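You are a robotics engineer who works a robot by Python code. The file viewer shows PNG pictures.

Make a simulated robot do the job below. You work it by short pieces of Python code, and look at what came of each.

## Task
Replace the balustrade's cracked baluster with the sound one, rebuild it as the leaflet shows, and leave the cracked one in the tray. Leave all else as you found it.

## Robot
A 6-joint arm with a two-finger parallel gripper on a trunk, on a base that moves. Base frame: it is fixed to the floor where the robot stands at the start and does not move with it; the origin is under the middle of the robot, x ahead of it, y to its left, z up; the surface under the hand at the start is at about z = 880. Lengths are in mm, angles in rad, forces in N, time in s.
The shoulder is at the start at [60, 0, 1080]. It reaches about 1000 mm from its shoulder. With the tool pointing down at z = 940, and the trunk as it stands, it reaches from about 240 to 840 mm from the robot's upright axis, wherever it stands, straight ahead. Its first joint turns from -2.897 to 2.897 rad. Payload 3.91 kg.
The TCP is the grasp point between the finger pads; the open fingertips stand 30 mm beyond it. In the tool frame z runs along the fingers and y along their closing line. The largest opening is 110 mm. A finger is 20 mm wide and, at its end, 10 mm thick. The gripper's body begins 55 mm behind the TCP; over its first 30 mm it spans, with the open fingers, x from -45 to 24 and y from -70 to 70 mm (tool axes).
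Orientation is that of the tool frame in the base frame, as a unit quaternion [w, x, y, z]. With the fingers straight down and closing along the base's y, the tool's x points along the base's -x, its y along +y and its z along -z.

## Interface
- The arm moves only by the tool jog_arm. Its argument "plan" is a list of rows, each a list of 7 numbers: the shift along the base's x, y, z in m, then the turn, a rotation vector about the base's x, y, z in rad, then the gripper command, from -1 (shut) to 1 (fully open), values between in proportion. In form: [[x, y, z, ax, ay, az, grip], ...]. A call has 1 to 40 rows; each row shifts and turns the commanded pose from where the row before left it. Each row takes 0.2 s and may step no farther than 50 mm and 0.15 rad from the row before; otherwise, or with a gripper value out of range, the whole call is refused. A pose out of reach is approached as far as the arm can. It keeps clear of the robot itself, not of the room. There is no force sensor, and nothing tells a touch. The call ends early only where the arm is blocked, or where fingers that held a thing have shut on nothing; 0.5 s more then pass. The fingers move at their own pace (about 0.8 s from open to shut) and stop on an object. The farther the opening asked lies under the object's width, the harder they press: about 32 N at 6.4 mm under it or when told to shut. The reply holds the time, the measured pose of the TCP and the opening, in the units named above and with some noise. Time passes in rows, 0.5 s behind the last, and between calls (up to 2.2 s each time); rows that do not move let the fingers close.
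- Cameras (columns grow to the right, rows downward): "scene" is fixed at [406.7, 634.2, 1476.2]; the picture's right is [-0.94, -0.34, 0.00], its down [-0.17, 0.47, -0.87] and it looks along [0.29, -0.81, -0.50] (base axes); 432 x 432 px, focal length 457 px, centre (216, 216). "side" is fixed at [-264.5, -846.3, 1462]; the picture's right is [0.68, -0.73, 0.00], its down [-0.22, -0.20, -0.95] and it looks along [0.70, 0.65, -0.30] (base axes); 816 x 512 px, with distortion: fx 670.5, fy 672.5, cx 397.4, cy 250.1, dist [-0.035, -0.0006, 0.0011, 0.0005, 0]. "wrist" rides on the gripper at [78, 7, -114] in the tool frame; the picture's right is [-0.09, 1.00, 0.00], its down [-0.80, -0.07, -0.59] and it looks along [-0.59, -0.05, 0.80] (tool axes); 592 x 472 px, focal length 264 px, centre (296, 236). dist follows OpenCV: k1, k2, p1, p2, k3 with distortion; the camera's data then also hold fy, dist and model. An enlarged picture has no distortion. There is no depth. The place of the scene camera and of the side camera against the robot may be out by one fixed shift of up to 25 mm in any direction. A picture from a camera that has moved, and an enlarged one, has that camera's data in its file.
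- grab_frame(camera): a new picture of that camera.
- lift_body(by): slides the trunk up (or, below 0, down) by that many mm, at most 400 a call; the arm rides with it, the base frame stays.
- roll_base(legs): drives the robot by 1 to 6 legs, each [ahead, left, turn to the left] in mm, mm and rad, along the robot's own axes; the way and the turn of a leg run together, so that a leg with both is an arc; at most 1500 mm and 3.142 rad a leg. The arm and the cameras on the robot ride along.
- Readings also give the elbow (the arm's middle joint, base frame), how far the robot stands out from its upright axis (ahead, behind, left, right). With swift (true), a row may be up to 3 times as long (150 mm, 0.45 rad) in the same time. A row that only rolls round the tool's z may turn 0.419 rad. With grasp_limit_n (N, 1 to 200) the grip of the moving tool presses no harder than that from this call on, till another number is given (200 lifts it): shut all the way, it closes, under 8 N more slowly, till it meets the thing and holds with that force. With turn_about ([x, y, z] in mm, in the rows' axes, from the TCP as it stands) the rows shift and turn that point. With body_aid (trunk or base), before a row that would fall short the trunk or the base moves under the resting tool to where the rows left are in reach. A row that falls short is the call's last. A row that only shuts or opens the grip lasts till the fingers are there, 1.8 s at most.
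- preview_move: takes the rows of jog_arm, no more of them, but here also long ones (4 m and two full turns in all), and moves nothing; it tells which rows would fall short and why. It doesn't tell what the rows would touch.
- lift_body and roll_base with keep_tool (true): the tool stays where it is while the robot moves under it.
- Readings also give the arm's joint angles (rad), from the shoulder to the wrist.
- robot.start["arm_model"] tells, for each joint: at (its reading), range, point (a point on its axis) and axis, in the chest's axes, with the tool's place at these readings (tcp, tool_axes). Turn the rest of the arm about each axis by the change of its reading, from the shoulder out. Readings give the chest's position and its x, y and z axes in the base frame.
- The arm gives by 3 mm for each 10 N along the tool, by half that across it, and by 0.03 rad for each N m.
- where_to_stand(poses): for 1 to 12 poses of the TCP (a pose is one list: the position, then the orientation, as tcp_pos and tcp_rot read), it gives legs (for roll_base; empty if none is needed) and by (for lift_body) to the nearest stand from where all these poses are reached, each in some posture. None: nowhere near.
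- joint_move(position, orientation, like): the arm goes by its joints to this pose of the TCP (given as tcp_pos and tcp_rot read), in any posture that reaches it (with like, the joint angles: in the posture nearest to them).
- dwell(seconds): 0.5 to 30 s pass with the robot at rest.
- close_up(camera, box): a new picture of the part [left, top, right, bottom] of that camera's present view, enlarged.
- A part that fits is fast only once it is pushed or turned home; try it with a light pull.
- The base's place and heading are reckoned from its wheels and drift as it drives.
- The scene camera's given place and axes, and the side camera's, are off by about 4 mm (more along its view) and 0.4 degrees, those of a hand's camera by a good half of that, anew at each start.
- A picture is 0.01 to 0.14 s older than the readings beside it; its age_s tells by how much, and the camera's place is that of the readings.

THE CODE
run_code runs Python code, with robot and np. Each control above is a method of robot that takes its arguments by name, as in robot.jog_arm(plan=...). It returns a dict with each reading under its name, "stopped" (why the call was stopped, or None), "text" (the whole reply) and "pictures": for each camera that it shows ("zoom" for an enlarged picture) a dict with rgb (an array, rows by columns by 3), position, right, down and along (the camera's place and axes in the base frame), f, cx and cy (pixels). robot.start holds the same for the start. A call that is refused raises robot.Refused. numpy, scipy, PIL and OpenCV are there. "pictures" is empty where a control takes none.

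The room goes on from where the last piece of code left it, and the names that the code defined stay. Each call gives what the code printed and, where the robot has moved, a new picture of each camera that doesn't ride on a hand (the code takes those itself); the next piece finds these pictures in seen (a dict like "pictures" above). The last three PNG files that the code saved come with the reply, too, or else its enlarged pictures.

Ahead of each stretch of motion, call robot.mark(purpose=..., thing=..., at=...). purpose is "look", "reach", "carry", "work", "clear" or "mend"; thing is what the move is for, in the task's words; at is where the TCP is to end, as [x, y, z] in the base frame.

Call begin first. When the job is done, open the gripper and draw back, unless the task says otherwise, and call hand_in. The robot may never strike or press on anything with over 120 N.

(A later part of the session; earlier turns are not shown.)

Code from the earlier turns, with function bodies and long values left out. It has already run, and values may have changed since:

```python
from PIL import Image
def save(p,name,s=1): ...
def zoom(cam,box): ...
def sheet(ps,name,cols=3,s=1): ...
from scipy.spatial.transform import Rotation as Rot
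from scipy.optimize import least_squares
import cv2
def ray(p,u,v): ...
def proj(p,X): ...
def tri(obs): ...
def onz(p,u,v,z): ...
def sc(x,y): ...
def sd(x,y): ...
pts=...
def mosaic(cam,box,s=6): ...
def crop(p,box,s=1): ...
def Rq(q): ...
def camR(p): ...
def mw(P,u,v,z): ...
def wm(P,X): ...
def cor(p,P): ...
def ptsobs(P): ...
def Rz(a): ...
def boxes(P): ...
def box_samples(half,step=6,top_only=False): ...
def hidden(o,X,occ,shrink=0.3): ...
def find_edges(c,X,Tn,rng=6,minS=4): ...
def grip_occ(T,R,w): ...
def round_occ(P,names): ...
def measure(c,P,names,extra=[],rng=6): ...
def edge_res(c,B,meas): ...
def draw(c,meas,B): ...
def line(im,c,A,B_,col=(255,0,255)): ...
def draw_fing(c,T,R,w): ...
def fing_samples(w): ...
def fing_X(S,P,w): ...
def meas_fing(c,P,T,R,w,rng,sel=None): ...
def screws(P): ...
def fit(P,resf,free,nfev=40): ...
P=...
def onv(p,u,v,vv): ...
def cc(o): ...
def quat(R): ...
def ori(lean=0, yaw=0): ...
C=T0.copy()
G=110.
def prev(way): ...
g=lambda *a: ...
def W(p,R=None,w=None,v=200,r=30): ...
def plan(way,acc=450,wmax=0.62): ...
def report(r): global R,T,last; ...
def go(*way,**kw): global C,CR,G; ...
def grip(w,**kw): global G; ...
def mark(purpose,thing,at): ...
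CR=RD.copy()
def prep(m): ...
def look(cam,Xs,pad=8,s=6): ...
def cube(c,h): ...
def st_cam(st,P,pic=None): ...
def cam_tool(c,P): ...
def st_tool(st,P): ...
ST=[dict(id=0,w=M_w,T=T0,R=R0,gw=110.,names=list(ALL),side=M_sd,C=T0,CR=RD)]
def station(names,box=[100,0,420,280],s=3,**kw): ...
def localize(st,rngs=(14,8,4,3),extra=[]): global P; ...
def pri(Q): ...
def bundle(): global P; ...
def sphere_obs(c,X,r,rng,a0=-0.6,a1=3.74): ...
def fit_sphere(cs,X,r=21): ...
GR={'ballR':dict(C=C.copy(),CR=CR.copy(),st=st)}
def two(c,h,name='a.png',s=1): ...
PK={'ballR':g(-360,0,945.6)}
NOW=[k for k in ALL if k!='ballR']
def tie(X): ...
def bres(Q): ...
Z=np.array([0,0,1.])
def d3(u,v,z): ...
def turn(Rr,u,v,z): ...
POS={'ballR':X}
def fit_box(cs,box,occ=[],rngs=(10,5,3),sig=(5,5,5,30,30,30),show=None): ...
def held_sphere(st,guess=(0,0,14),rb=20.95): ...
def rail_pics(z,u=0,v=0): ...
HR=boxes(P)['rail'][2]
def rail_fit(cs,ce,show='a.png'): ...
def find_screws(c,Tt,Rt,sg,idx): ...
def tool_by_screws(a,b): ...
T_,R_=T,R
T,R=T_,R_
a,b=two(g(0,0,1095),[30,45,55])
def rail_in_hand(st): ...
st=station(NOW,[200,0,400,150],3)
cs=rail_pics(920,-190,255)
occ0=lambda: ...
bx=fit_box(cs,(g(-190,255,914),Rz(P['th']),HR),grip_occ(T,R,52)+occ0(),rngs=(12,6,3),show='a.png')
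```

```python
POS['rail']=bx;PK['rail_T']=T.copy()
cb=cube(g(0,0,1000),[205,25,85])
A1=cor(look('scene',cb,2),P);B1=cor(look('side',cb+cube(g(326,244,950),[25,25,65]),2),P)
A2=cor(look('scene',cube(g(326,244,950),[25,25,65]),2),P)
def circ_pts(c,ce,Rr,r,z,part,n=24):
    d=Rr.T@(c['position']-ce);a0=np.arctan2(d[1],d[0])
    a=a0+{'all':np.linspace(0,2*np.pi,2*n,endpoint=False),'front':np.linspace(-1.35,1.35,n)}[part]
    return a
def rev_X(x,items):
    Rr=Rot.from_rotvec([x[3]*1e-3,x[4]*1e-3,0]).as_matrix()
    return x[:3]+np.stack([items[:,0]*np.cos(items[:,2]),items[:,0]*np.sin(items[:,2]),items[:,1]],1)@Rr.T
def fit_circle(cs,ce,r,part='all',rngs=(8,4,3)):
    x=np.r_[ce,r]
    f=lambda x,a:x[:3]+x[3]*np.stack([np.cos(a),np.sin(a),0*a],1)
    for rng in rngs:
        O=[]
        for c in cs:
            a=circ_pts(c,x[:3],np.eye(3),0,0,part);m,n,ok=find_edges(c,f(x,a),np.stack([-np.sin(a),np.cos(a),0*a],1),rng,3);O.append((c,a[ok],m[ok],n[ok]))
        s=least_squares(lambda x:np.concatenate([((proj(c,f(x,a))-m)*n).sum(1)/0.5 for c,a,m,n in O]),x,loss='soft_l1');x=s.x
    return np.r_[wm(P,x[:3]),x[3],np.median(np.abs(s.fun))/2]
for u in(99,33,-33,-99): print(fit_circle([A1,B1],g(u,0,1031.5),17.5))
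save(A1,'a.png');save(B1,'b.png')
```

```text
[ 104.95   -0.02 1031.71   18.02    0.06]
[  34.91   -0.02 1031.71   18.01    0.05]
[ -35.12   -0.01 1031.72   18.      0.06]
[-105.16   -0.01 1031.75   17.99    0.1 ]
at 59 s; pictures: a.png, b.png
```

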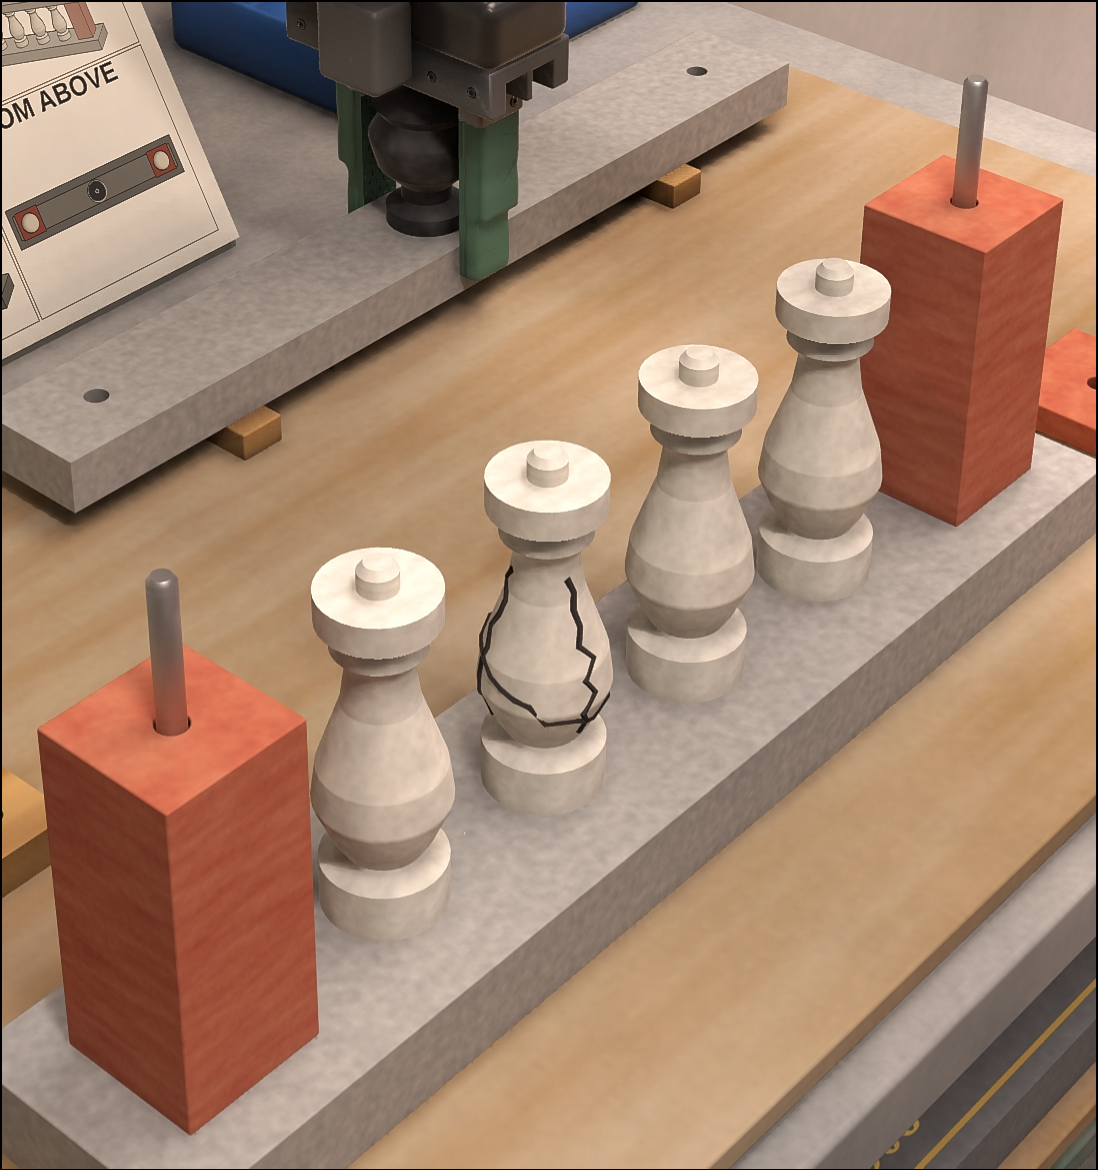

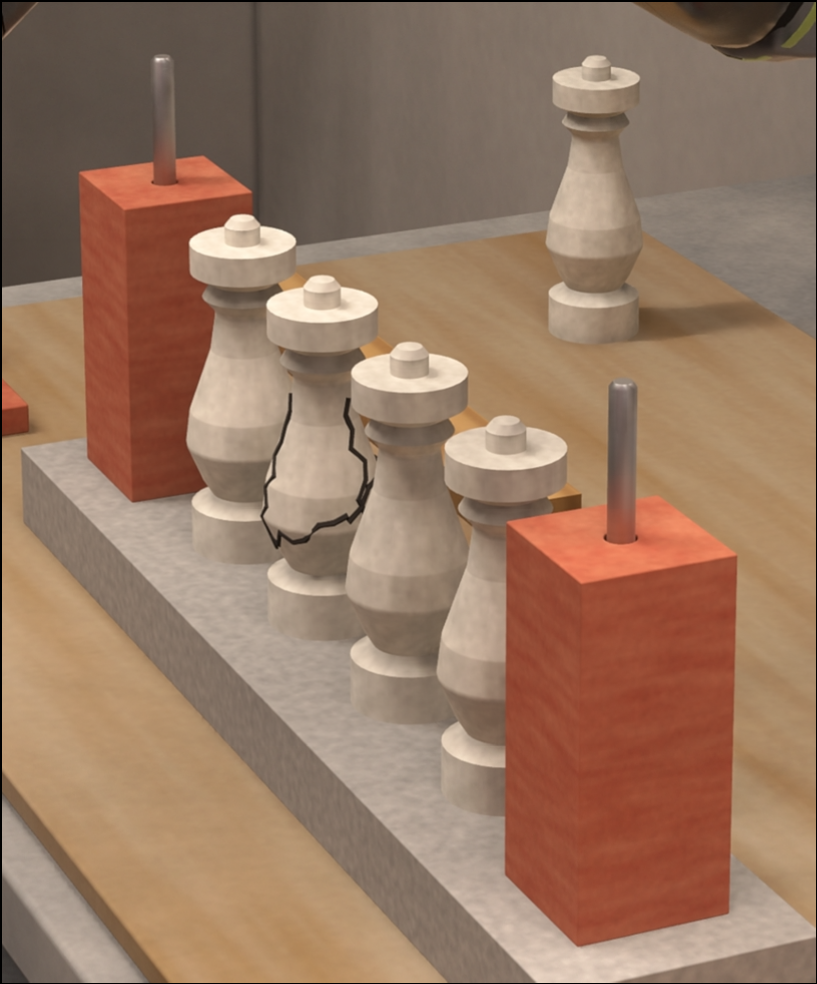

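```python
sp=fit_circle([A2,B1],g(327,245,1002),18);print('spare top',sp)
for r0,z0 in[(18,100),(18.3,15),(18.3,0)]:
    print([fit_circle([A1,B1],g(u,0,P['zp']+0.4+z0),r0,'front',(6,3,3)) for u in(105,-35)],fit_circle([A2,B1],g(sp[0],sp[1],sp[2]-110+z0),r0,'front',(6,3,3)))
print('pins',[wm(P,tri([(A1,*p),(B1,*q)])[0]) for p,q in[((161,575),(163,57)),((976,78),(623,382))]])
AM=robot.start['arm_model'];CH=np.array(robot.start['chest position'])
def fk(q):
    Rr=np.eye(3);t=np.zeros(3);pts=[]
    for i in range(7):
        p=np.array(AM['point'][i]);pts.append(Rr@p+t+CH)
        Ri=Rot.from_rotvec(np.array(AM['axis'][i])*(q[i]-AM['at'][i])).as_matrix();t=t+Rr@(p-Ri@p);Rr=Rr@Ri
    return Rr@np.array(AM['tcp'])+t+CH,Rr@np.array(AM['tool_axes']).T,np.array(pts)
def ik(p,Rr,q0):
    def f(q):
        a,b,_=fk(q);return np.r_[a-p,Rot.from_matrix(b@Rr.T).as_rotvec()*300,q[2]]
    s=least_squares(f,q0);return s.x,s.cost
print(fk(last['joint angles'])[0],T)
def clear(p,Rr):
    q,cst=ik(p,Rr,np.array([0,0.8,0,1.0,0,0.8,0]));pts=fk(q)[2]
    seg=np.concatenate([np.linspace(pts[i],pts[j],30) for i,j in[(1,3),(3,4),(4,5),(5,6)]])
    cam=p+Rr@np.array([85,7,-120])
    print(wm(P,p),'q',q,round(cst,3),'arm axis to pins',[round(np.linalg.norm(seg-g(u,0,1080),axis=1).min()) for u in(180,-180)],'cam',wm(P,cam))
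RB=ori(0.85,-np.pi/2)
clear(g(35,-9,1035),RB);clear(g(-385,430,1000),ori(0.85,-np.pi/2-0.2))
for ln in(0.65,0.72):clear(g(322,238,1006),ori(ln,-np.pi/2+0.6));clear(g(35,-8,1036),ori(ln,-np.pi/2))
tz=[cor(look(cn,cube(g(-390,450,905),[105,80,25]),2,3),P) for cn in('side',)];save(tz[0],'a.png')
for k,o in {'tray':pts['tray'],'tray2':pts['tray2'],'tray3':(sc(898,1040),sd(320,1102)),'tray4':(sc(1238,1011),sd(458,1369))}.items():
    X,e=tri([cc(a) for a in o]);print(k,wm(P,X),e)
```

```text
spare top [ 330.24  245.36 1001.44   17.93    0.1 ]
[array([ 104.98,   -0.03, 1021.57,   17.9 ,    0.1 ]), array([ -35.11,   -0.03, 1021.57,   17.89,    0.09])] [330.28 245.3  991.36  17.85   0.06]
[array([105.  ,  -0.06, 937.57,  18.99,   0.06]), array([-35.08,  -0.03, 937.58,  18.98,   0.07])] [330.38 245.36 907.28  19.01   0.04]
[array([105.13,  -0.05, 921.51,  18.84,   0.12]), array([-35.23,   0.08, 921.59,  19.06,   0.25])] [330.33 245.28 891.22  18.87   0.14]
pins [array([ 179.81,    0.28, 1077.59]), array([-180.19,    0.19, 1077.66])]
[ 737.98 -267.47  945.1 ] [ 739.6 -269.6  942.1]
[  35.   -9. 1035.] q [-0.19  0.57  0.    2.01 -1.97  0.46  2.42] 0.0 arm axis to pins [187, 246] cam [  42.   -155.25 1050.34]
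[-385.  430. 1000.] q [ 0.51  1.38 -0.    0.28 -0.1   0.64  0.14] 0.0 arm axis to pins [446, 115] cam [-349.08  288.05 1015.34]
[ 322.  238. 1006.] q [-0.33  1.31 -0.    0.34 -0.1   0.85  0.16] 0.0 arm axis to pins [97, 329] cam [ 248.56  118.26 1050.09]
[  35.   -8. 1036.] q [-0.26  0.55 -0.    1.92 -1.24  0.4   1.76] 0.0 arm axis to pins [182, 242] cam [  42.   -148.29 1080.09]
[ 322.  238. 1006.] q [-0.33  1.27  0.    0.45 -0.12  0.71  0.19] 0.0 arm axis to pins [95, 335] cam [ 247.02  116.   1040.17]
[  35.   -8. 1036.] q [-0.23  0.55  0.    1.96 -1.54  0.39  2.03] 0.0 arm axis to pins [184, 243] cam [  42.   -151.03 1070.17]
tray [-486.94  523.9   918.68] [0.76, 0.76]
tray2 [-295.07  380.7   919.41] [0.1, 0.1]
tray3 [-292.98  521.42  919.95] [1.29, 1.29]
tray4 [-487.35  379.66  919.61] [0.95, 0.95]
at 59 s; pictures: a.png
```

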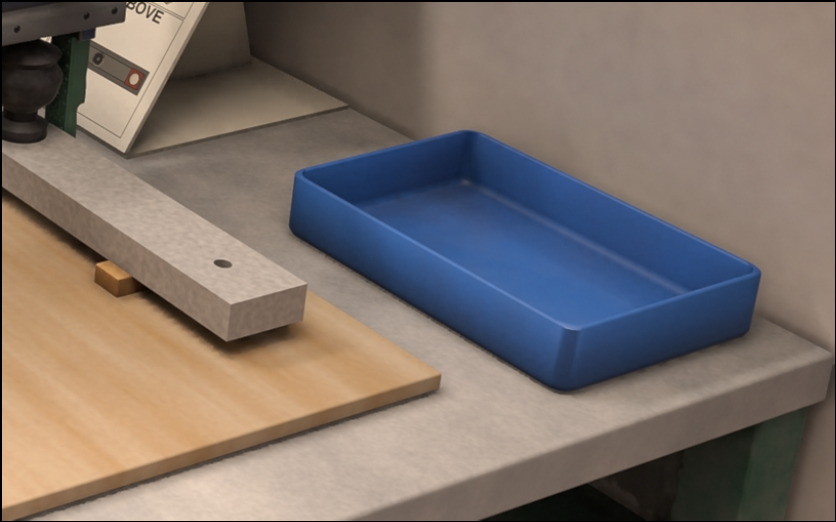

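```python
def sim(ways,q0=None):
    global C,CR,G
    sv=(C.copy(),CR.copy(),G);q=np.array(last['joint angles'] if q0 is None else q0,float)
    try:
        for way in ways:
            rows,p,Rr,w=plan(way);c,cr=C.copy(),CR.copy();Q=[q];dm=1e9;cm=1e9
            for r_ in rows:
                c=c+r_[:3]*1000;cr=Rot.from_rotvec(r_[3:6]).as_matrix()@cr;q,cs_=ik(c,cr,q);Q.append(q)
                pt=fk(q)[2];seg=np.concatenate([np.linspace(pt[i],pt[j],30) for i,j in[(1,3),(3,4),(4,5),(5,6)]])
                pins=np.array([g(u,0,z) for u in(180,-180) for z in(1078,1055,1035)]+[g(u,0,1040) for u in(105,-35,-105)])
                dm=min(dm,np.linalg.norm(seg[:,None]-pins,axis=2).min());cm=min(cm,np.linalg.norm(c+cr@np.array([85,7,-120])-pins,axis=1).min())
            Q=np.array(Q);print(len(rows),'rows; max dq',np.abs(np.diff(Q,axis=0)).max(0),'min q6',round(Q[:,5].min(),2),'min q4',round(Q[:,3].min(),2),'end',q,'arm-pin',round(dm),'cam-pin',round(cm))
            C,CR,G=p,Rr,w
    finally: C,CR,G=sv
def at_disc(u,v,z,Rr): return g(u,v,z)-Rr@np.array([0,0,12.])
LB=0.78;RB=ori(LB,-np.pi/2);RT=ori(LB,-np.pi/2-0.17)
LS=0.70;RS=ori(LS,-np.pi/2+0.6);RN=ori(LS,-np.pi/2)
pB=at_disc(35,0,1026.7,RB);pT=at_disc(-355,428,990,RT);pS=at_disc(330.3,245.3,996.4,RS);pN=at_disc(35,0,1026.7,RN)
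way1=[W(g(-190,255,1045),r=0,v=150),W(g(-170,230,1125),r=50),W(pB+85*Z,RB,54,r=45),W(pB+25*Z,v=90)]
way2=[W(pB+150*Z,r=0)]
way2=[W(pB+45*Z,r=0),W(pB+d3(0,90,75),r=50),W(pT+d3(0,0,90),RT,r=45),W(pT)]
way3=[W(pT+d3(10,-40,140),r=60),W(g(0,170,1150),ori(0.74,-np.pi/2+0.25),r=150),W(pS+d3(-15,-20,110),RS,r=50),W(pS)]
way4=[W(pS+d3(-5,-7,130),r=70),W(pN+d3(0,70,100),RN,r=50),W(pN+30*Z)]
sim([way1,[W(pB)],way2,way3,way4])
```

```text
24 rows; max dq [0.06 0.08 0.   0.13 0.28 0.12 0.41] min q6 0.42 min q4 0.47 end [-0.24  0.51 -0.    1.97 -1.59  0.42  2.07] arm-pin 129 cam-pin 128
3 rows; max dq [0.02 0.03 0.   0.01 0.1  0.01 0.1 ] min q6 0.41 min q4 1.97 end [-0.21  0.56  0.    1.99 -1.77  0.41  2.24] arm-pin 155 cam-pin 167
21 rows; max dq [0.06 0.11 0.   0.19 0.18 0.09 0.2 ] min q6 0.36 min q4 0.28 end [ 0.47  1.34 -0.    0.33 -0.09  0.69  0.13] arm-pin 114 cam-pin 93
26 rows; max dq [0.06 0.09 0.   0.15 0.03 0.07 0.05] min q6 0.52 min q4 0.33 end [-0.34  1.29  0.    0.39 -0.12  0.76  0.18] arm-pin 96 cam-pin 115
16 rows; max dq [0.02 0.11 0.   0.2  0.17 0.08 0.2 ] min q6 0.43 min q4 0.34 end [-0.27  0.49 -0.    1.91 -1.24  0.43  1.74] arm-pin 103 cam-pin 101
at 59 s; pictures: none, as the robot has not moved
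```

```python
mark('clear','rail',g(-190,255,1045))
grip(72)
mark('reach','cracked baluster',pB)
go(*way1)
NOW=[k for k in NOW if k not in('bat1','bat2')]
st=station(NOW,[0,0,592,280],3);localize(st,extra=[POS['rail']])
c=st_cam(st,P);Image.fromarray(draw(c,st['me'],boxes(P))).save('a.png')
```

```text
t=60.1 stop=None uvz=[-191.24  255.3   942.3 ] err=[-1.24  0.3   1.3 ] rot_err(u,v,z mrad)=[ 5.32  2.74 -1.19] w=72.1 trunk=[-495.0, 45.0]
t=65.4 stop=None uvz=[  35.09  -10.52 1061.8 ] err=[ 0.09 -2.08  1.57] rot_err(u,v,z mrad)=[-0.11  1.11  0.8 ] w=54.6 trunk=[-495.0, 45.0]
st 11 n 68 med 0.37 delta [-0.92  0.39 -0.41 -0.61  2.19 -3.49] tool uvz [  36.18  -10.96 1061.99] minus cmd [ 1.18 -2.52  1.76] rot [ 2.27 -1.26 -3.  ]
at 65 s; pictures: scene, side, a.png
```

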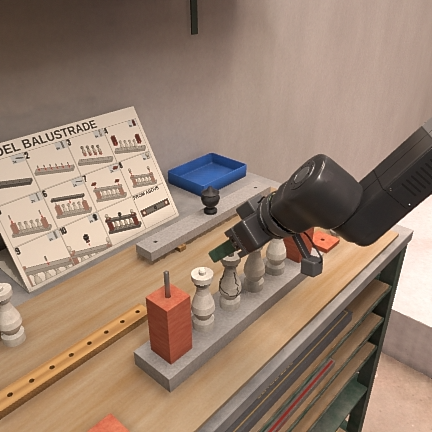

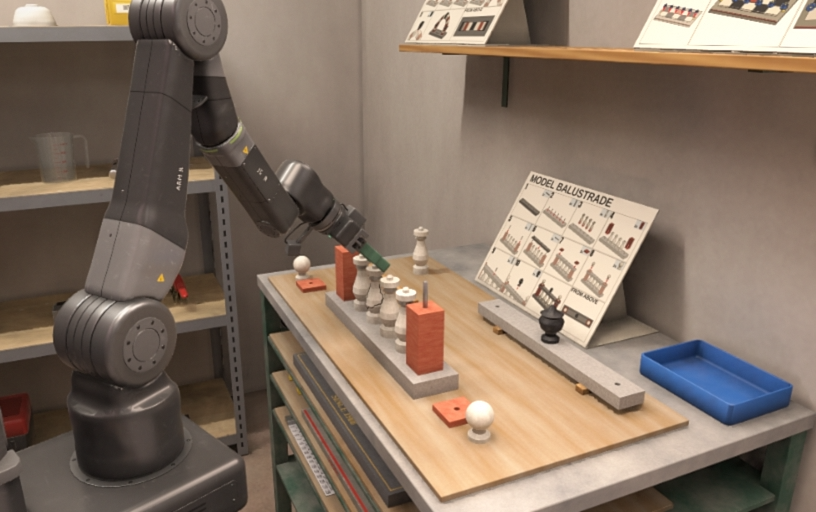

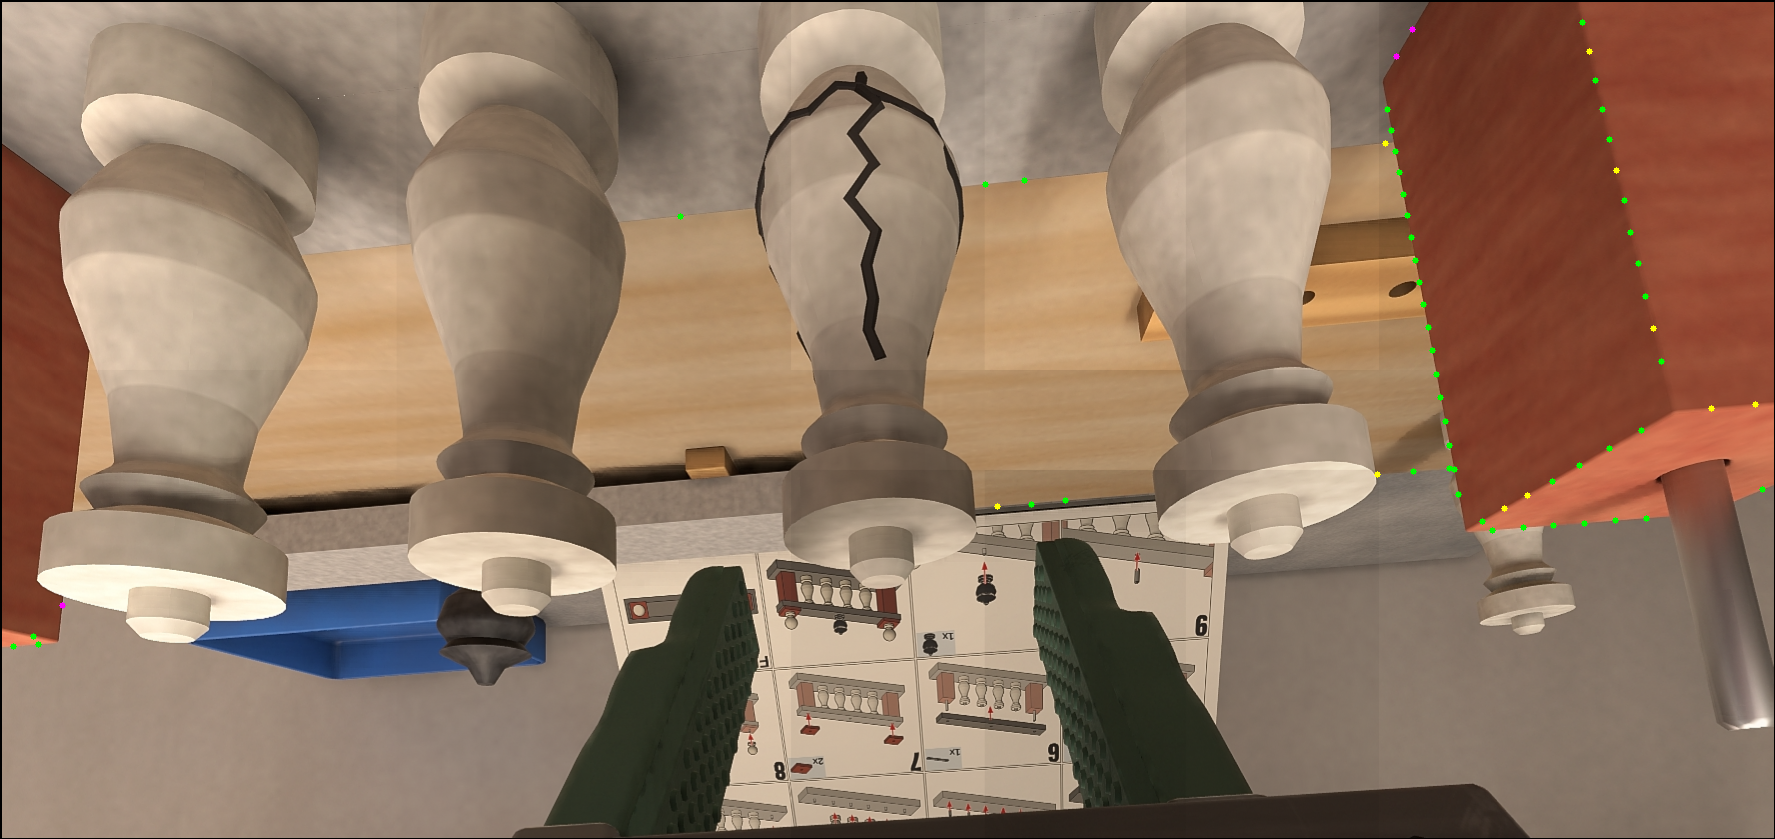

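```python
def bal_items(c,ce,Rr=np.eye(3)):
    d=Rr.T@(c['position']-ce);a0=np.arctan2(d[1],d[0]);D=np.hypot(d[0],d[1]);L=[];Tn=[]
    for r_,z,al in[(18,110.2,1),(17.9,100.05,0),(19,16.05,0),(18.9,0,0)]:
        lim=np.arccos(r_/D)-0.2
        for a in a0+(np.linspace(0,2*np.pi,44,endpoint=False) if al and d[2]-z>0.12*D else np.linspace(-lim,lim,20)):
            L.append((r_*np.cos(a),r_*np.sin(a),z));Tn.append((-np.sin(a),np.cos(a),0))
    for r_,zs in[(17.95,np.linspace(102,108,5)),(18.95,np.linspace(2,14,8))]:
        for sg in(-1,1):
            a=a0+sg*np.arccos(r_/D)
            for z in zs:L.append((r_*np.cos(a),r_*np.sin(a),z));Tn.append((0,0,1))
    return np.array(L),np.array(Tn,float)
BZ=921.5
def cyl_hidden(o,X,axes):
    h=np.zeros(len(X),bool)
    for ce in axes:
        d=(X-o);t=((ce-o)[:2]@d[:,:2].T)/(d[:,:2]**2).sum(1);q=o+t[:,None]*d
        sl=np.abs(d[:,2])/np.linalg.norm(d[:,:2],axis=1)
        h|=(t<1)&(t>0)&(np.linalg.norm((q-ce)[:,:2],axis=1)<21.5)&(q[:,2]>ce[2]-20*sl)&(q[:,2]<ce[2]+113+20*sl)
    return h
def fing_occ(T,R,w):
    o=[(T+R@np.array([-10,0,-100]),R,np.array([37,64,47])),(T+R@np.array([0,0,-200]),R,np.array([55,55,70]))]
    for s in(-1,1): o.append((T+R@np.array([0,s*(w/2+8),-12]),R,np.array([11.5,9,44])))
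    return o
NB=[g(104.97,-0.03,BZ),g(-35.1,-0.02,BZ),g(-105.15,0,BZ)]
def fit_bal(cs,ce,occ,others=NB,rngs=(12,6,3,3),show=None,sig=(5,5,5,30,30)):
    x=np.zeros(5);f=lambda x:(ce+x[:3],Rot.from_rotvec([x[3]*1e-3,x[4]*1e-3,0]).as_matrix())
    for rng in rngs:
        O=[];c0,Rr=f(x)
        for c in cs:
            L,Tn=bal_items(c,c0,Rr);X=c0+L@Rr.T;m,n,ok=find_edges(c,X,Tn@Rr.T,rng,3);ok&=~hidden(c['position'],X,occ)&~cyl_hidden(c['position'],X,others);O.append((c,L[ok],m[ok],n[ok]))
        rs=lambda x:[((proj(c,f(x)[0]+L@f(x)[1].T)-m)*n).sum(1) for c,L,m,n in O]
        s=least_squares(lambda x:np.r_[np.concatenate(rs(x))/(rng/6),x/np.array(sig)],x,loss='soft_l1');x=s.x
    c0,Rr=f(x);print('baluster foot',wm(P,c0),'top',wm(P,c0+Rr[:,2]*110.2),'n',[len(o[1]) for o in O],'med',[round(float(np.median(np.abs(e))),2) for e in rs(x) if len(e)])
    if show:
        ims=[]
        for (c,L,m,n),e in zip(O,rs(x)):
            im=c['rgb'].copy()
            for q,ee in zip(m,np.abs(e)): cv2.circle(im,(int(q[0]),int(q[1])),1,(0,255,0) if ee<0.7 else (255,255,0) if ee<1.5 else (255,0,255),-1)
            ims.append(im)
        sheet(ims,show,len(ims))
    return c0,Rr
def loc_bal(st,held=[],rngs=(12,6,3,3),fixed=NB):
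    global P
    free=[f"k{st['id']}_{i}" for i in range(6)]
    for rng in rngs:
        c=st_cam(st,P);Tt,Rt=cam_tool(c,P);occ=fing_occ(Tt,Rt,st['gw']);Xs=[];ms=[];ns=[]
        for ce in fixed:
            L,Tn=bal_items(c,ce);X=ce+L;m,n,ok=find_edges(c,X,Tn,rng,3);ok&=~hidden(c['position'],X,occ)&~cyl_hidden(c['position'],X,held);Xs.append(X[ok]);ms.append(m[ok]);ns.append(n[ok])
        X,m,n=map(np.concatenate,(Xs,ms,ns))
        P,s=fit(P,lambda Q:np.r_[((proj(st_cam(st,Q),X)-m)*n).sum(1)/(rng/6),[Q[k]/4 for k in free]],free)
    Tt,Rt=st_tool(st,P)
    print('st',st['id'],'n',len(s.fun),'med',round(np.median(np.abs(s.fun))*rng/6,2),'delta',s.x,'tool uvz',wm(P,Tt),'minus cmd',wm(P,Tt)-wm(P,st['C']),'rot',(Rot.from_matrix(Rt@st['CR'].T).as_rotvec()*1000@Rz(P['th']))[[1,0,2]])
loc_bal(st)
e=st_tool(st,P)[0]-C
assert np.linalg.norm(e)<5
go(W(pB-e*0.8,w=50,v=60))
st=station(NOW,[0,0,592,260],2);loc_bal(st);print(wm(P,pB))
```

```text
st 11 n 322 med 0.16 delta [-1.17 -0.22 -1.19 -0.33  0.06 -0.67] tool uvz [  35.91  -10.89 1061.44] minus cmd [ 0.91 -2.45  1.21] rot [ 0.41 -0.19 -0.19]
t=67.5 stop=None uvz=[  35.81   -6.92 1035.3 ] err=[ 1.54 -0.44  1.03] rot_err(u,v,z mrad)=[ 1.95 -1.95  2.08] w=48.9 trunk=[-495.0, 45.0]
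st 12 n 351 med 0.16 delta [-1.13 -0.81 -0.78 -1.51 -0.74  1.7 ] tool uvz [  35.24   -6.57 1036.17] minus cmd [ 0.97 -0.09  1.9 ] rot [ 1.02 -1.54  0.33]
[  35.     -8.44 1035.23]
at 68 s; pictures: scene, side, 350_zoom.png, 351_zoom.png, 352_zoom.png
```

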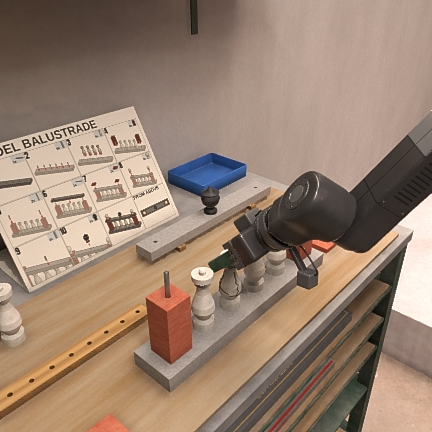

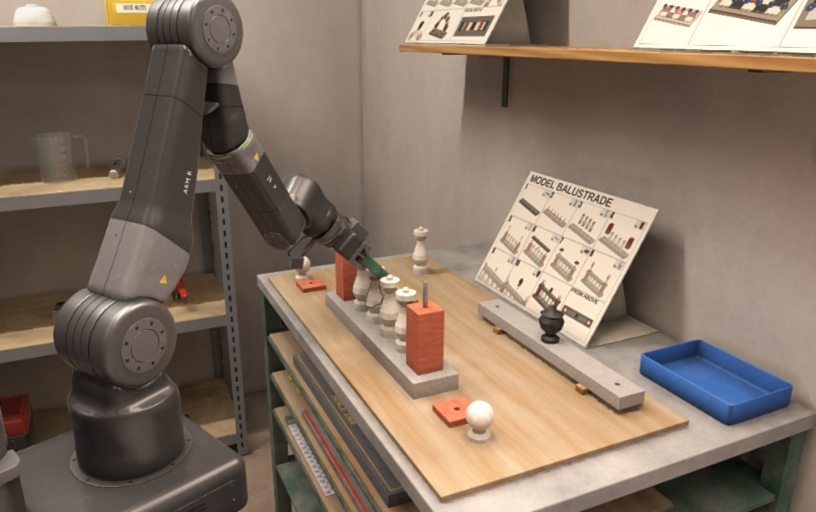

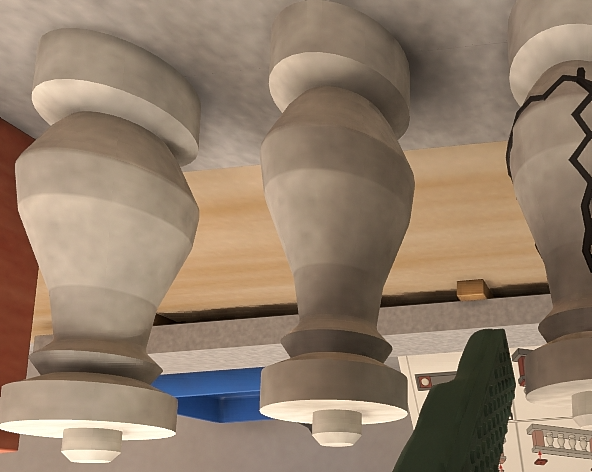

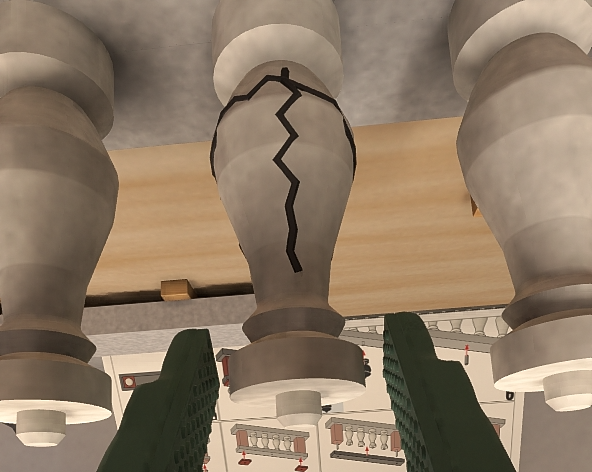

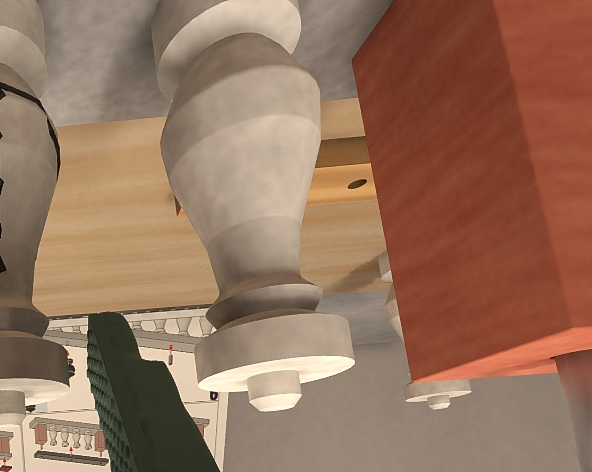

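```python
def bal_state(z,show='a.png',u=35,v=0):
    st=station(NOW,[0,0,592,260],2);loc_bal(st,[g(u,v,z)])
    cb=cube(g(u,v,z+50),[22,22,70]);a=cor(look('scene',cb,1,5),P);b=cor(look('side',cb,1,6),P)
    Tt,Rt=st_tool(st,P);print('flex (true - reading)',wm(P,Tt)-wm(P,T))
    ce,Rr=fit_bal([a,b,st_cam(st,P)],g(u,v,z),fing_occ(Tt,Rt,st['gw'])+[boxes(P)[k] for k in('postL','postR')],show=show)
    print('in hand: foot',Rt.T@(ce-Tt),'top',Rt.T@(ce+110.2*Rr[:,2]-Tt))
    return ce,Rr,st
grip(0);GR['bal']=dict(C=C.copy())
mark('work','cracked baluster',C+40*Z)
go(W(C+4*Z,v=12))
ce,Rr,st=bal_state(BZ+2)
```

```text
t=68.6 stop=None uvz=[  35.58   -6.94 1035.6 ] err=[ 1.31 -0.46  1.33] rot_err(u,v,z mrad)=[ 2.24 -0.46 -1.55] w=35.4 trunk=[-495.0, 45.0]
t=69.3 stop=None uvz=[  34.7    -6.47 1040.  ] err=[0.43 0.01 1.73] rot_err(u,v,z mrad)=[ 2.1  -1.21  0.27] w=35.4 trunk=[-495.0, 45.0]
st 13 n 352 med 0.17 delta [-0.44  1.14 -0.65  0.09  0.35  0.85] tool uvz [  34.69   -5.92 1038.9 ] minus cmd [0.42 0.56 0.64] rot [ 4.   -1.5   0.04]
flex (true - reading) [-0.01  0.55 -1.1 ]
baluster foot [ 34.5   -0.11 923.99] top [  34.68    0.08 1034.19] n [55, 58, 102] med [0.13, 0.16, 0.16]
in hand: foot [76.34 -0.02 86.09] top [-0.98 -0.    7.57]
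at 69 s; pictures: scene, side
```

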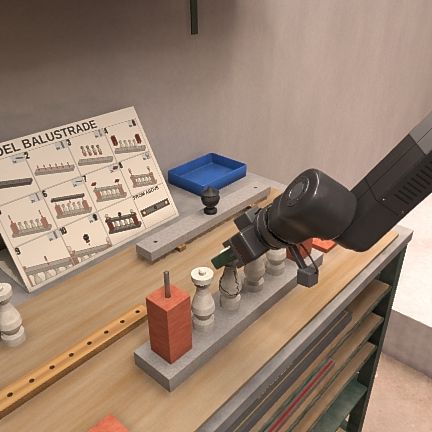

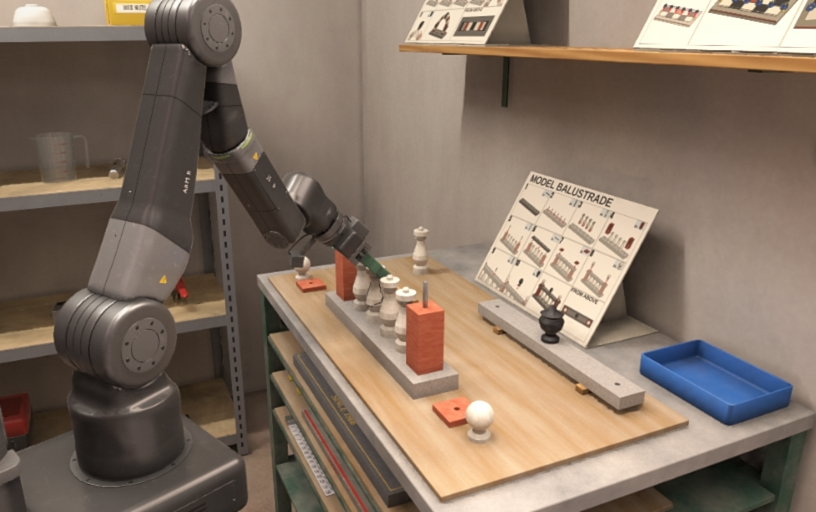

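```python
go(W(C+12*Z,v=35,r=0),W(C+38*Z,v=70))
ce,Rr,st=bal_state(BZ+42,show=None)
a,b=two(g(35,0,945),[25,25,35])
save(st['w'],'b.png')
```

```text
t=70.6 stop=None uvz=[  35.46   -7.75 1077.8 ] err=[ 1.19 -1.27  1.53] rot_err(u,v,z mrad)=[4.27 0.25 0.87] w=35.4 trunk=[-495.0, 45.0]
st 14 n 260 med 0.1 delta [-0.54  0.13 -2.14 -0.15  0.89  1.3 ] tool uvz [  34.84   -6.28 1076.95] minus cmd [0.57 0.2  0.68] rot [ 4.49 -0.89  0.56]
flex (true - reading) [-0.62  1.48 -0.85]
baluster foot [ 34.75  -0.56 962.07] top [  34.69   -0.5  1072.27] n [59, 52, 101] med [0.17, 0.68, 0.28]
in hand: foot [76.34  0.01 86.04] top [-0.85 -0.15  7.39]
at 71 s; pictures: scene, side, a.png, b.png
```

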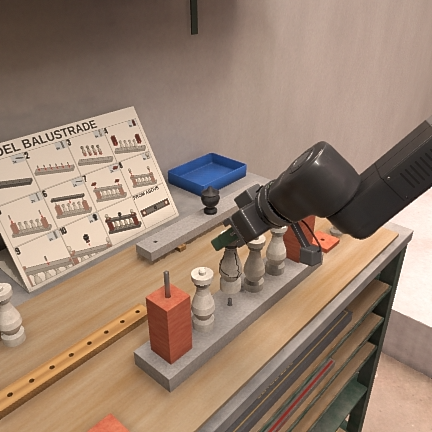

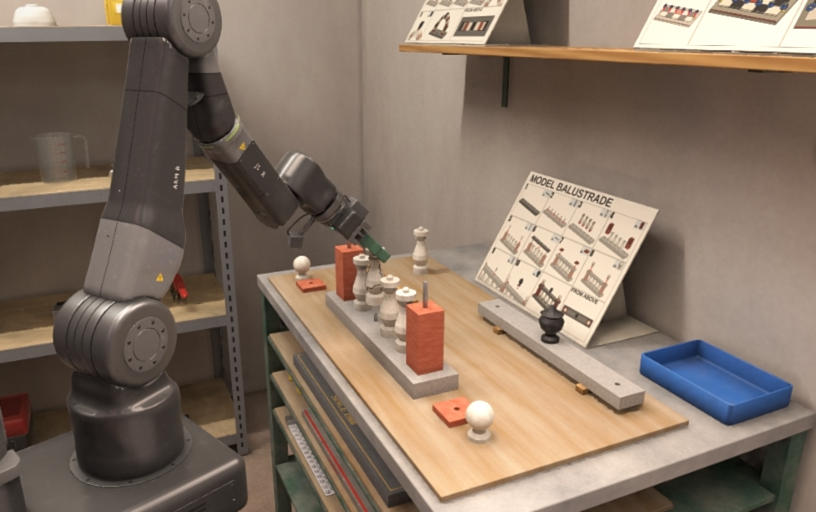

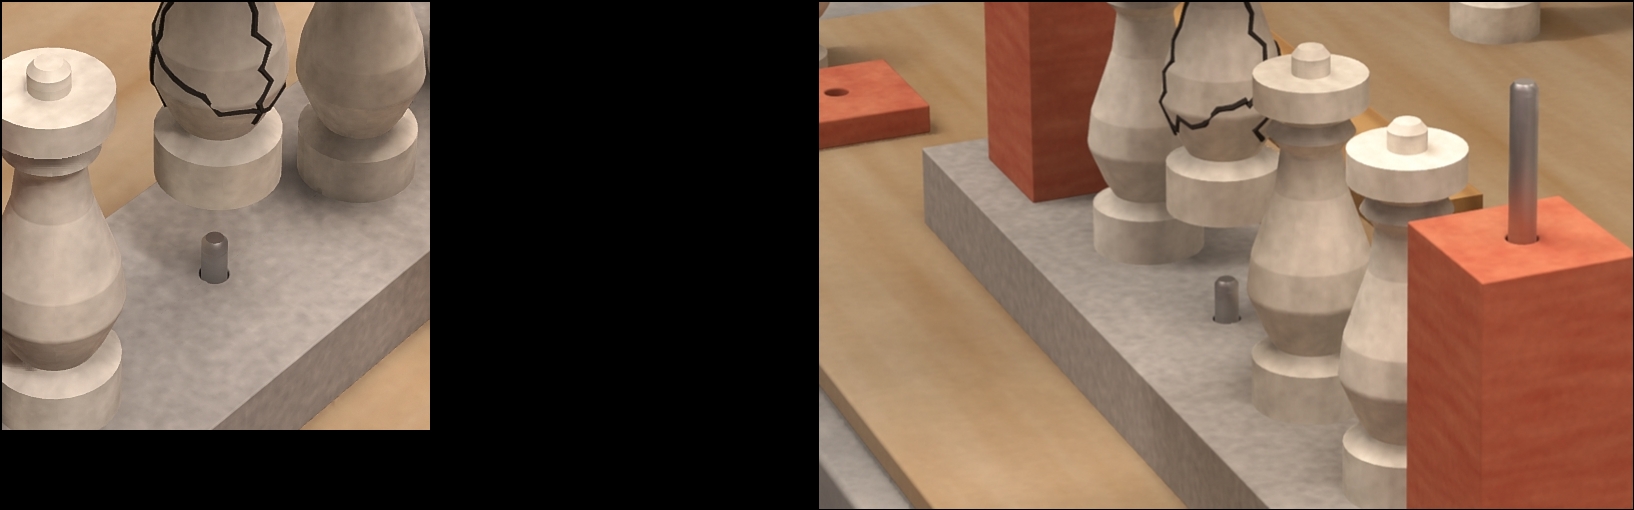

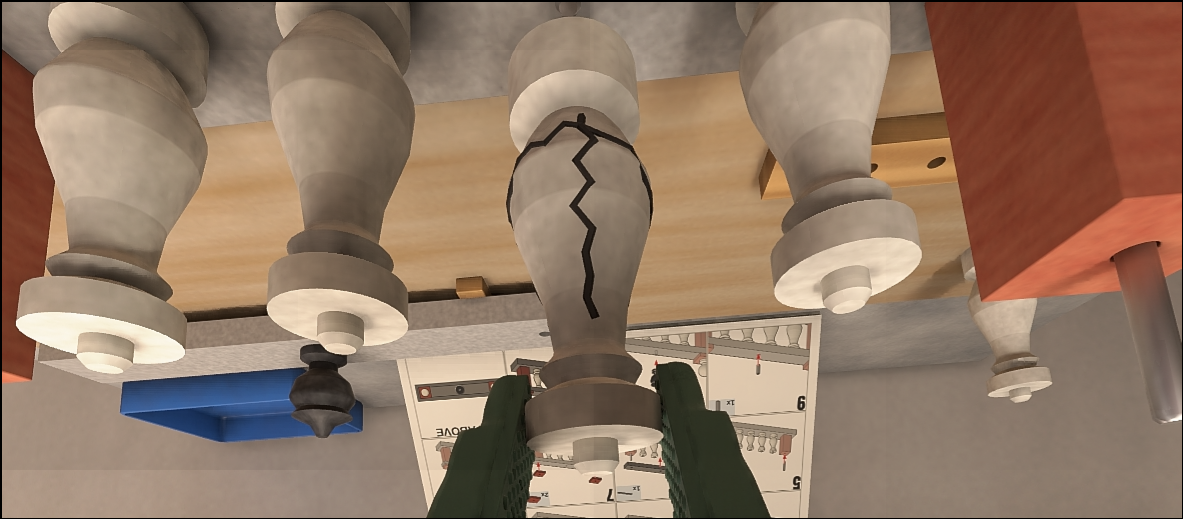

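```python
NOW.remove('bal1')
PIN=tri([(a,214.5,237),(b,1226.5-817,278)]);print('pin',wm(P,PIN[0]),PIN[1],b['rgb'].shape)
print('floor',onv(*cc(sc(1088,1003)),521),onv(*cc(sd(322,1172)),520),'outer foot',onv(*cc(sd(448,1453)),380),onv(*cc(sc(1052,1154)),380))
FOOT=np.array([76.34,0,86.05])
ft=lambda u,v,z,Rr:g(u,v,z)-Rr@FOOT
RM=ori(LB,-np.pi/2-0.12)
way2=[W(ft(35,80,1022,RB),r=50,v=150),W(ft(-255,335,1022,RM),RM,r=60),W(ft(-360,430,955,RT),RT,r=35,v=150),W(ft(-360,430,894,RT),v=70)]
sim([way2]);prev([(w['p'],RT if i>1 else RB) for i,w in enumerate(way2)])
```

```text
pin [ 35.03   0.   935.89] [0.04, 0.04] (510, 817, 3)
floor [-483.8   521.    887.36] [-300.32  520.    886.5 ] outer foot [-488.57  380.    882.66] [-295.32  380.    881.68]
24 rows; max dq [0.07 0.08 0.   0.13 0.15 0.05 0.17] min q6 0.43 min q4 0.23 end [ 0.48  1.36  0.    0.27 -0.08  0.74  0.12] arm-pin 117 cam-pin 123
every row is in reach
at 71 s; pictures: scene, side
```

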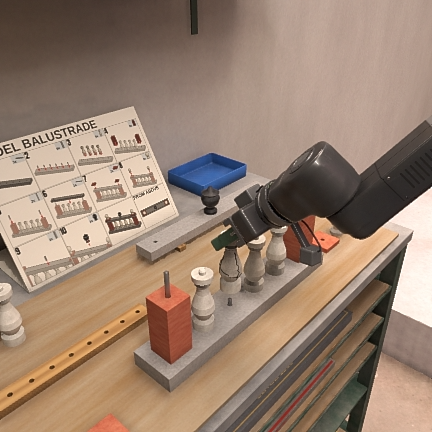

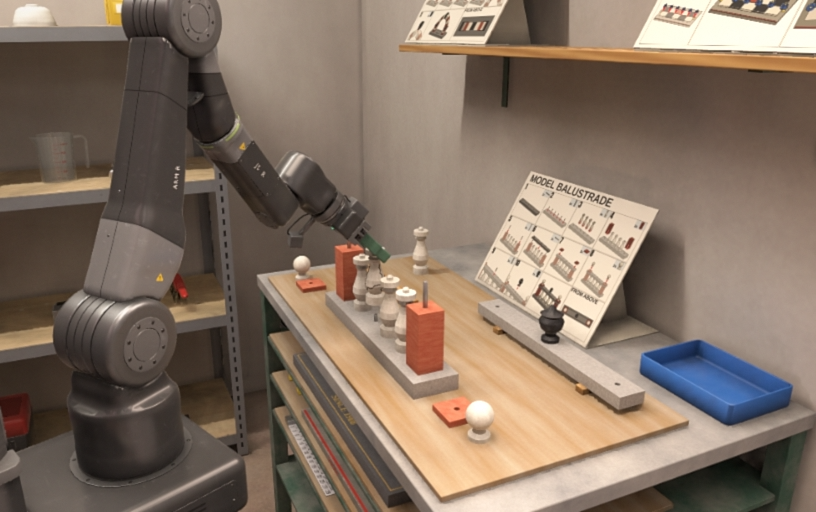

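```python
mark('carry','cracked baluster',ft(-360,430,884,RT))
go(*way2[:-1],W(ft(-360,430,896,RT),v=80,r=0),W(ft(-360,430,883.8,RT),v=22))
a,b=two(g(-360,430,945),[25,25,70])
st=station(NOW,[150,0,450,260],2);save(st['w'],'b.png')
ce,Rr=fit_bal([a,b],g(-360,430,885),fing_occ(T,R,35.4)+[(g(-390,380,900),Rz(P['th']),np.array([3,100,21])),(g(-293,450,900),Rz(P['th']),np.array([75,3,21])),(g(-488,450,900),Rz(P['th']),np.array([75,3,21]))],others=[g(-190,255,885)])
print(wm(P,T+R@FOOT))
```

```text
t=76.8 stop=None uvz=[-357.47  423.76 1000.6 ] err=[ 1.47 -0.08  1.94] rot_err(u,v,z mrad)=[-2.89  0.31  5.85] w=35.4 trunk=[-495.0, 45.0]
baluster foot [-359.42  430.62  884.88] top [-359.24  430.3   995.08] n [56, 36] med [0.1, 0.13]
[-358.46  430.26  885.76]
at 77 s; pictures: scene, side, a.png, b.png
```

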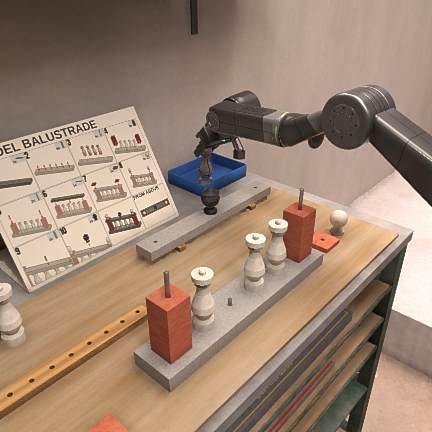

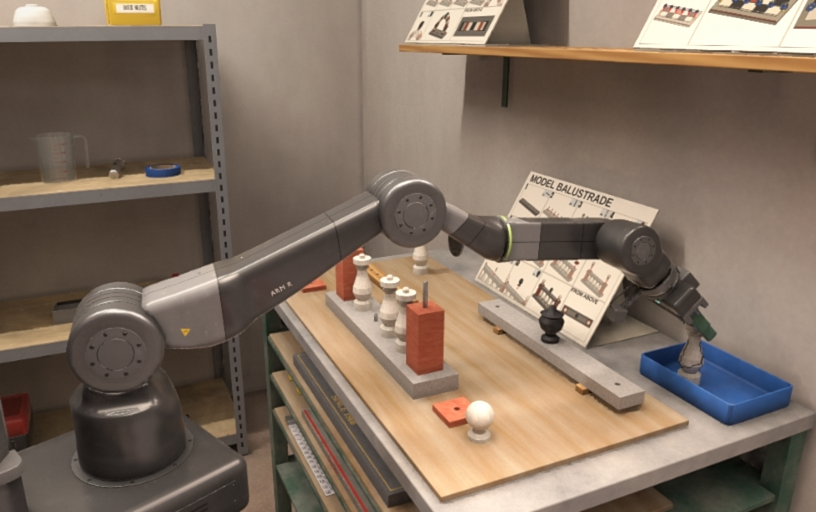

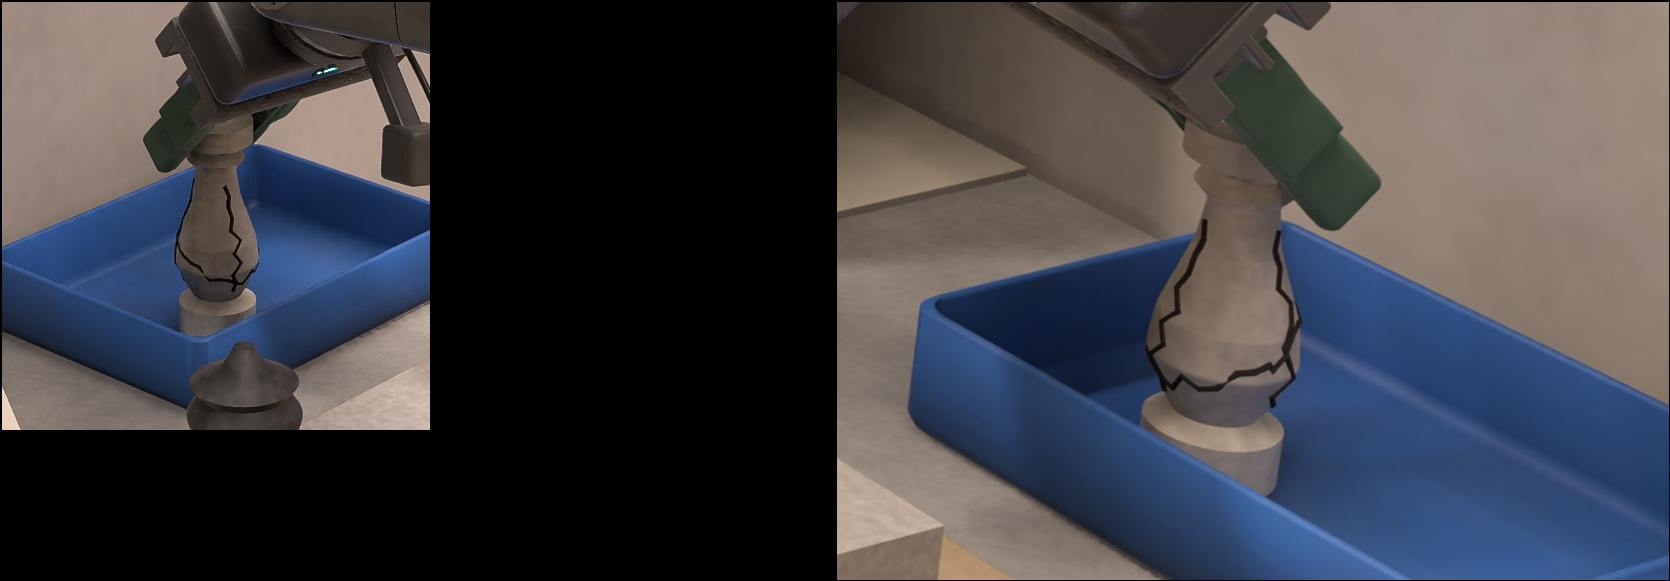

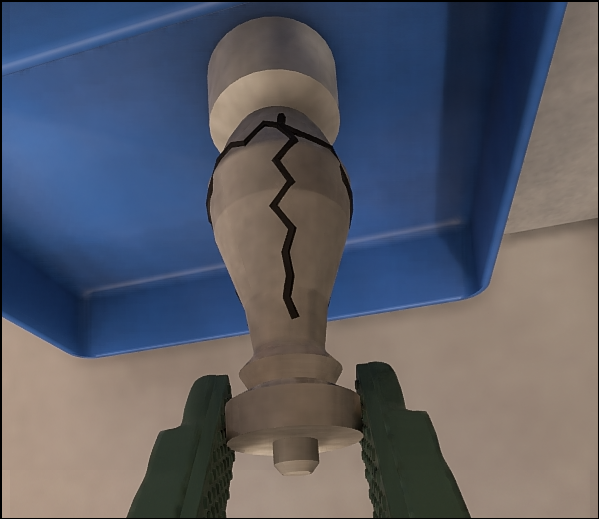

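```python
mark('clear','cracked baluster',C+d3(8,-45,80))
grip(58)
trayocc=[(g(-390,380,900),Rz(P['th']),np.array([3,100,21])),(g(-293,450,900),Rz(P['th']),np.array([75,3,21])),(g(-488,450,900),Rz(P['th']),np.array([75,3,21]))]
a,b=two(g(-360,430,945),[25,25,70],'b.png')
ce,Rr=fit_bal([a,b],g(-360,430,885),fing_occ(T,R,58)+trayocc,others=[g(-190,255,885)])
assert Rr[2,2]>0.999
mark('reach','sound baluster',pS)
way3=[W(C+d3(12,-70,115),r=60,v=160),W(g(0,200,1150),ori(0.74,-np.pi/2+0.25),r=150),W(pS+d3(-22,-32,110),RS,r=50),W(pS+d3(-6,-9,28),v=110)]
sim([way3]);go(*way3)
st=station(NOW,[150,0,450,260],3);save(st['w'],'a.png')
Tt,Rt=st_tool(st,P)
ce,Rr=fit_bal([st_cam(st,P)],g(330.3,245.3,891.25),fing_occ(Tt,Rt,58),others=[],sig=(5,5,5,1,1),rngs=(16,8,4,3),show='a.png')
print('in hand: disc',Rt.T@(ce+105.2*Rr[:,2]-Tt),wm(P,Tt))
```

```text
t=77.6 stop=None uvz=[-357.27  424.   1000.6 ] err=[1.68 0.16 1.94] rot_err(u,v,z mrad)=[-0.97  0.87  3.86] w=58.0 trunk=[-495.0, 45.0]
baluster foot [-359.14  430.41  884.13] top [-358.9   430.56  994.33] n [56, 36] med [0.28, 0.2]
27 rows; max dq [0.06 0.08 0.   0.12 0.02 0.05 0.03] min q6 0.53 min q4 0.3 end [-0.34  1.23 -0.    0.45 -0.12  0.77  0.18] arm-pin 118 cam-pin 113
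t=83.6 stop=None uvz=[ 321.86  229.68 1036.9 ] err=[ 1.92 -0.24  3.32] rot_err(u,v,z mrad)=[-1.12 -1.82  0.47] w=58.0 trunk=[-495.0, 45.0]
baluster foot [331.12 246.3  891.44] top [ 331.17  246.39 1001.64] n [124] med [0.16]
in hand: disc [11.7  -2.17 41.46] [ 323.    230.56 1035.92]
at 84 s; pictures: scene, side, b.png, a.png
```

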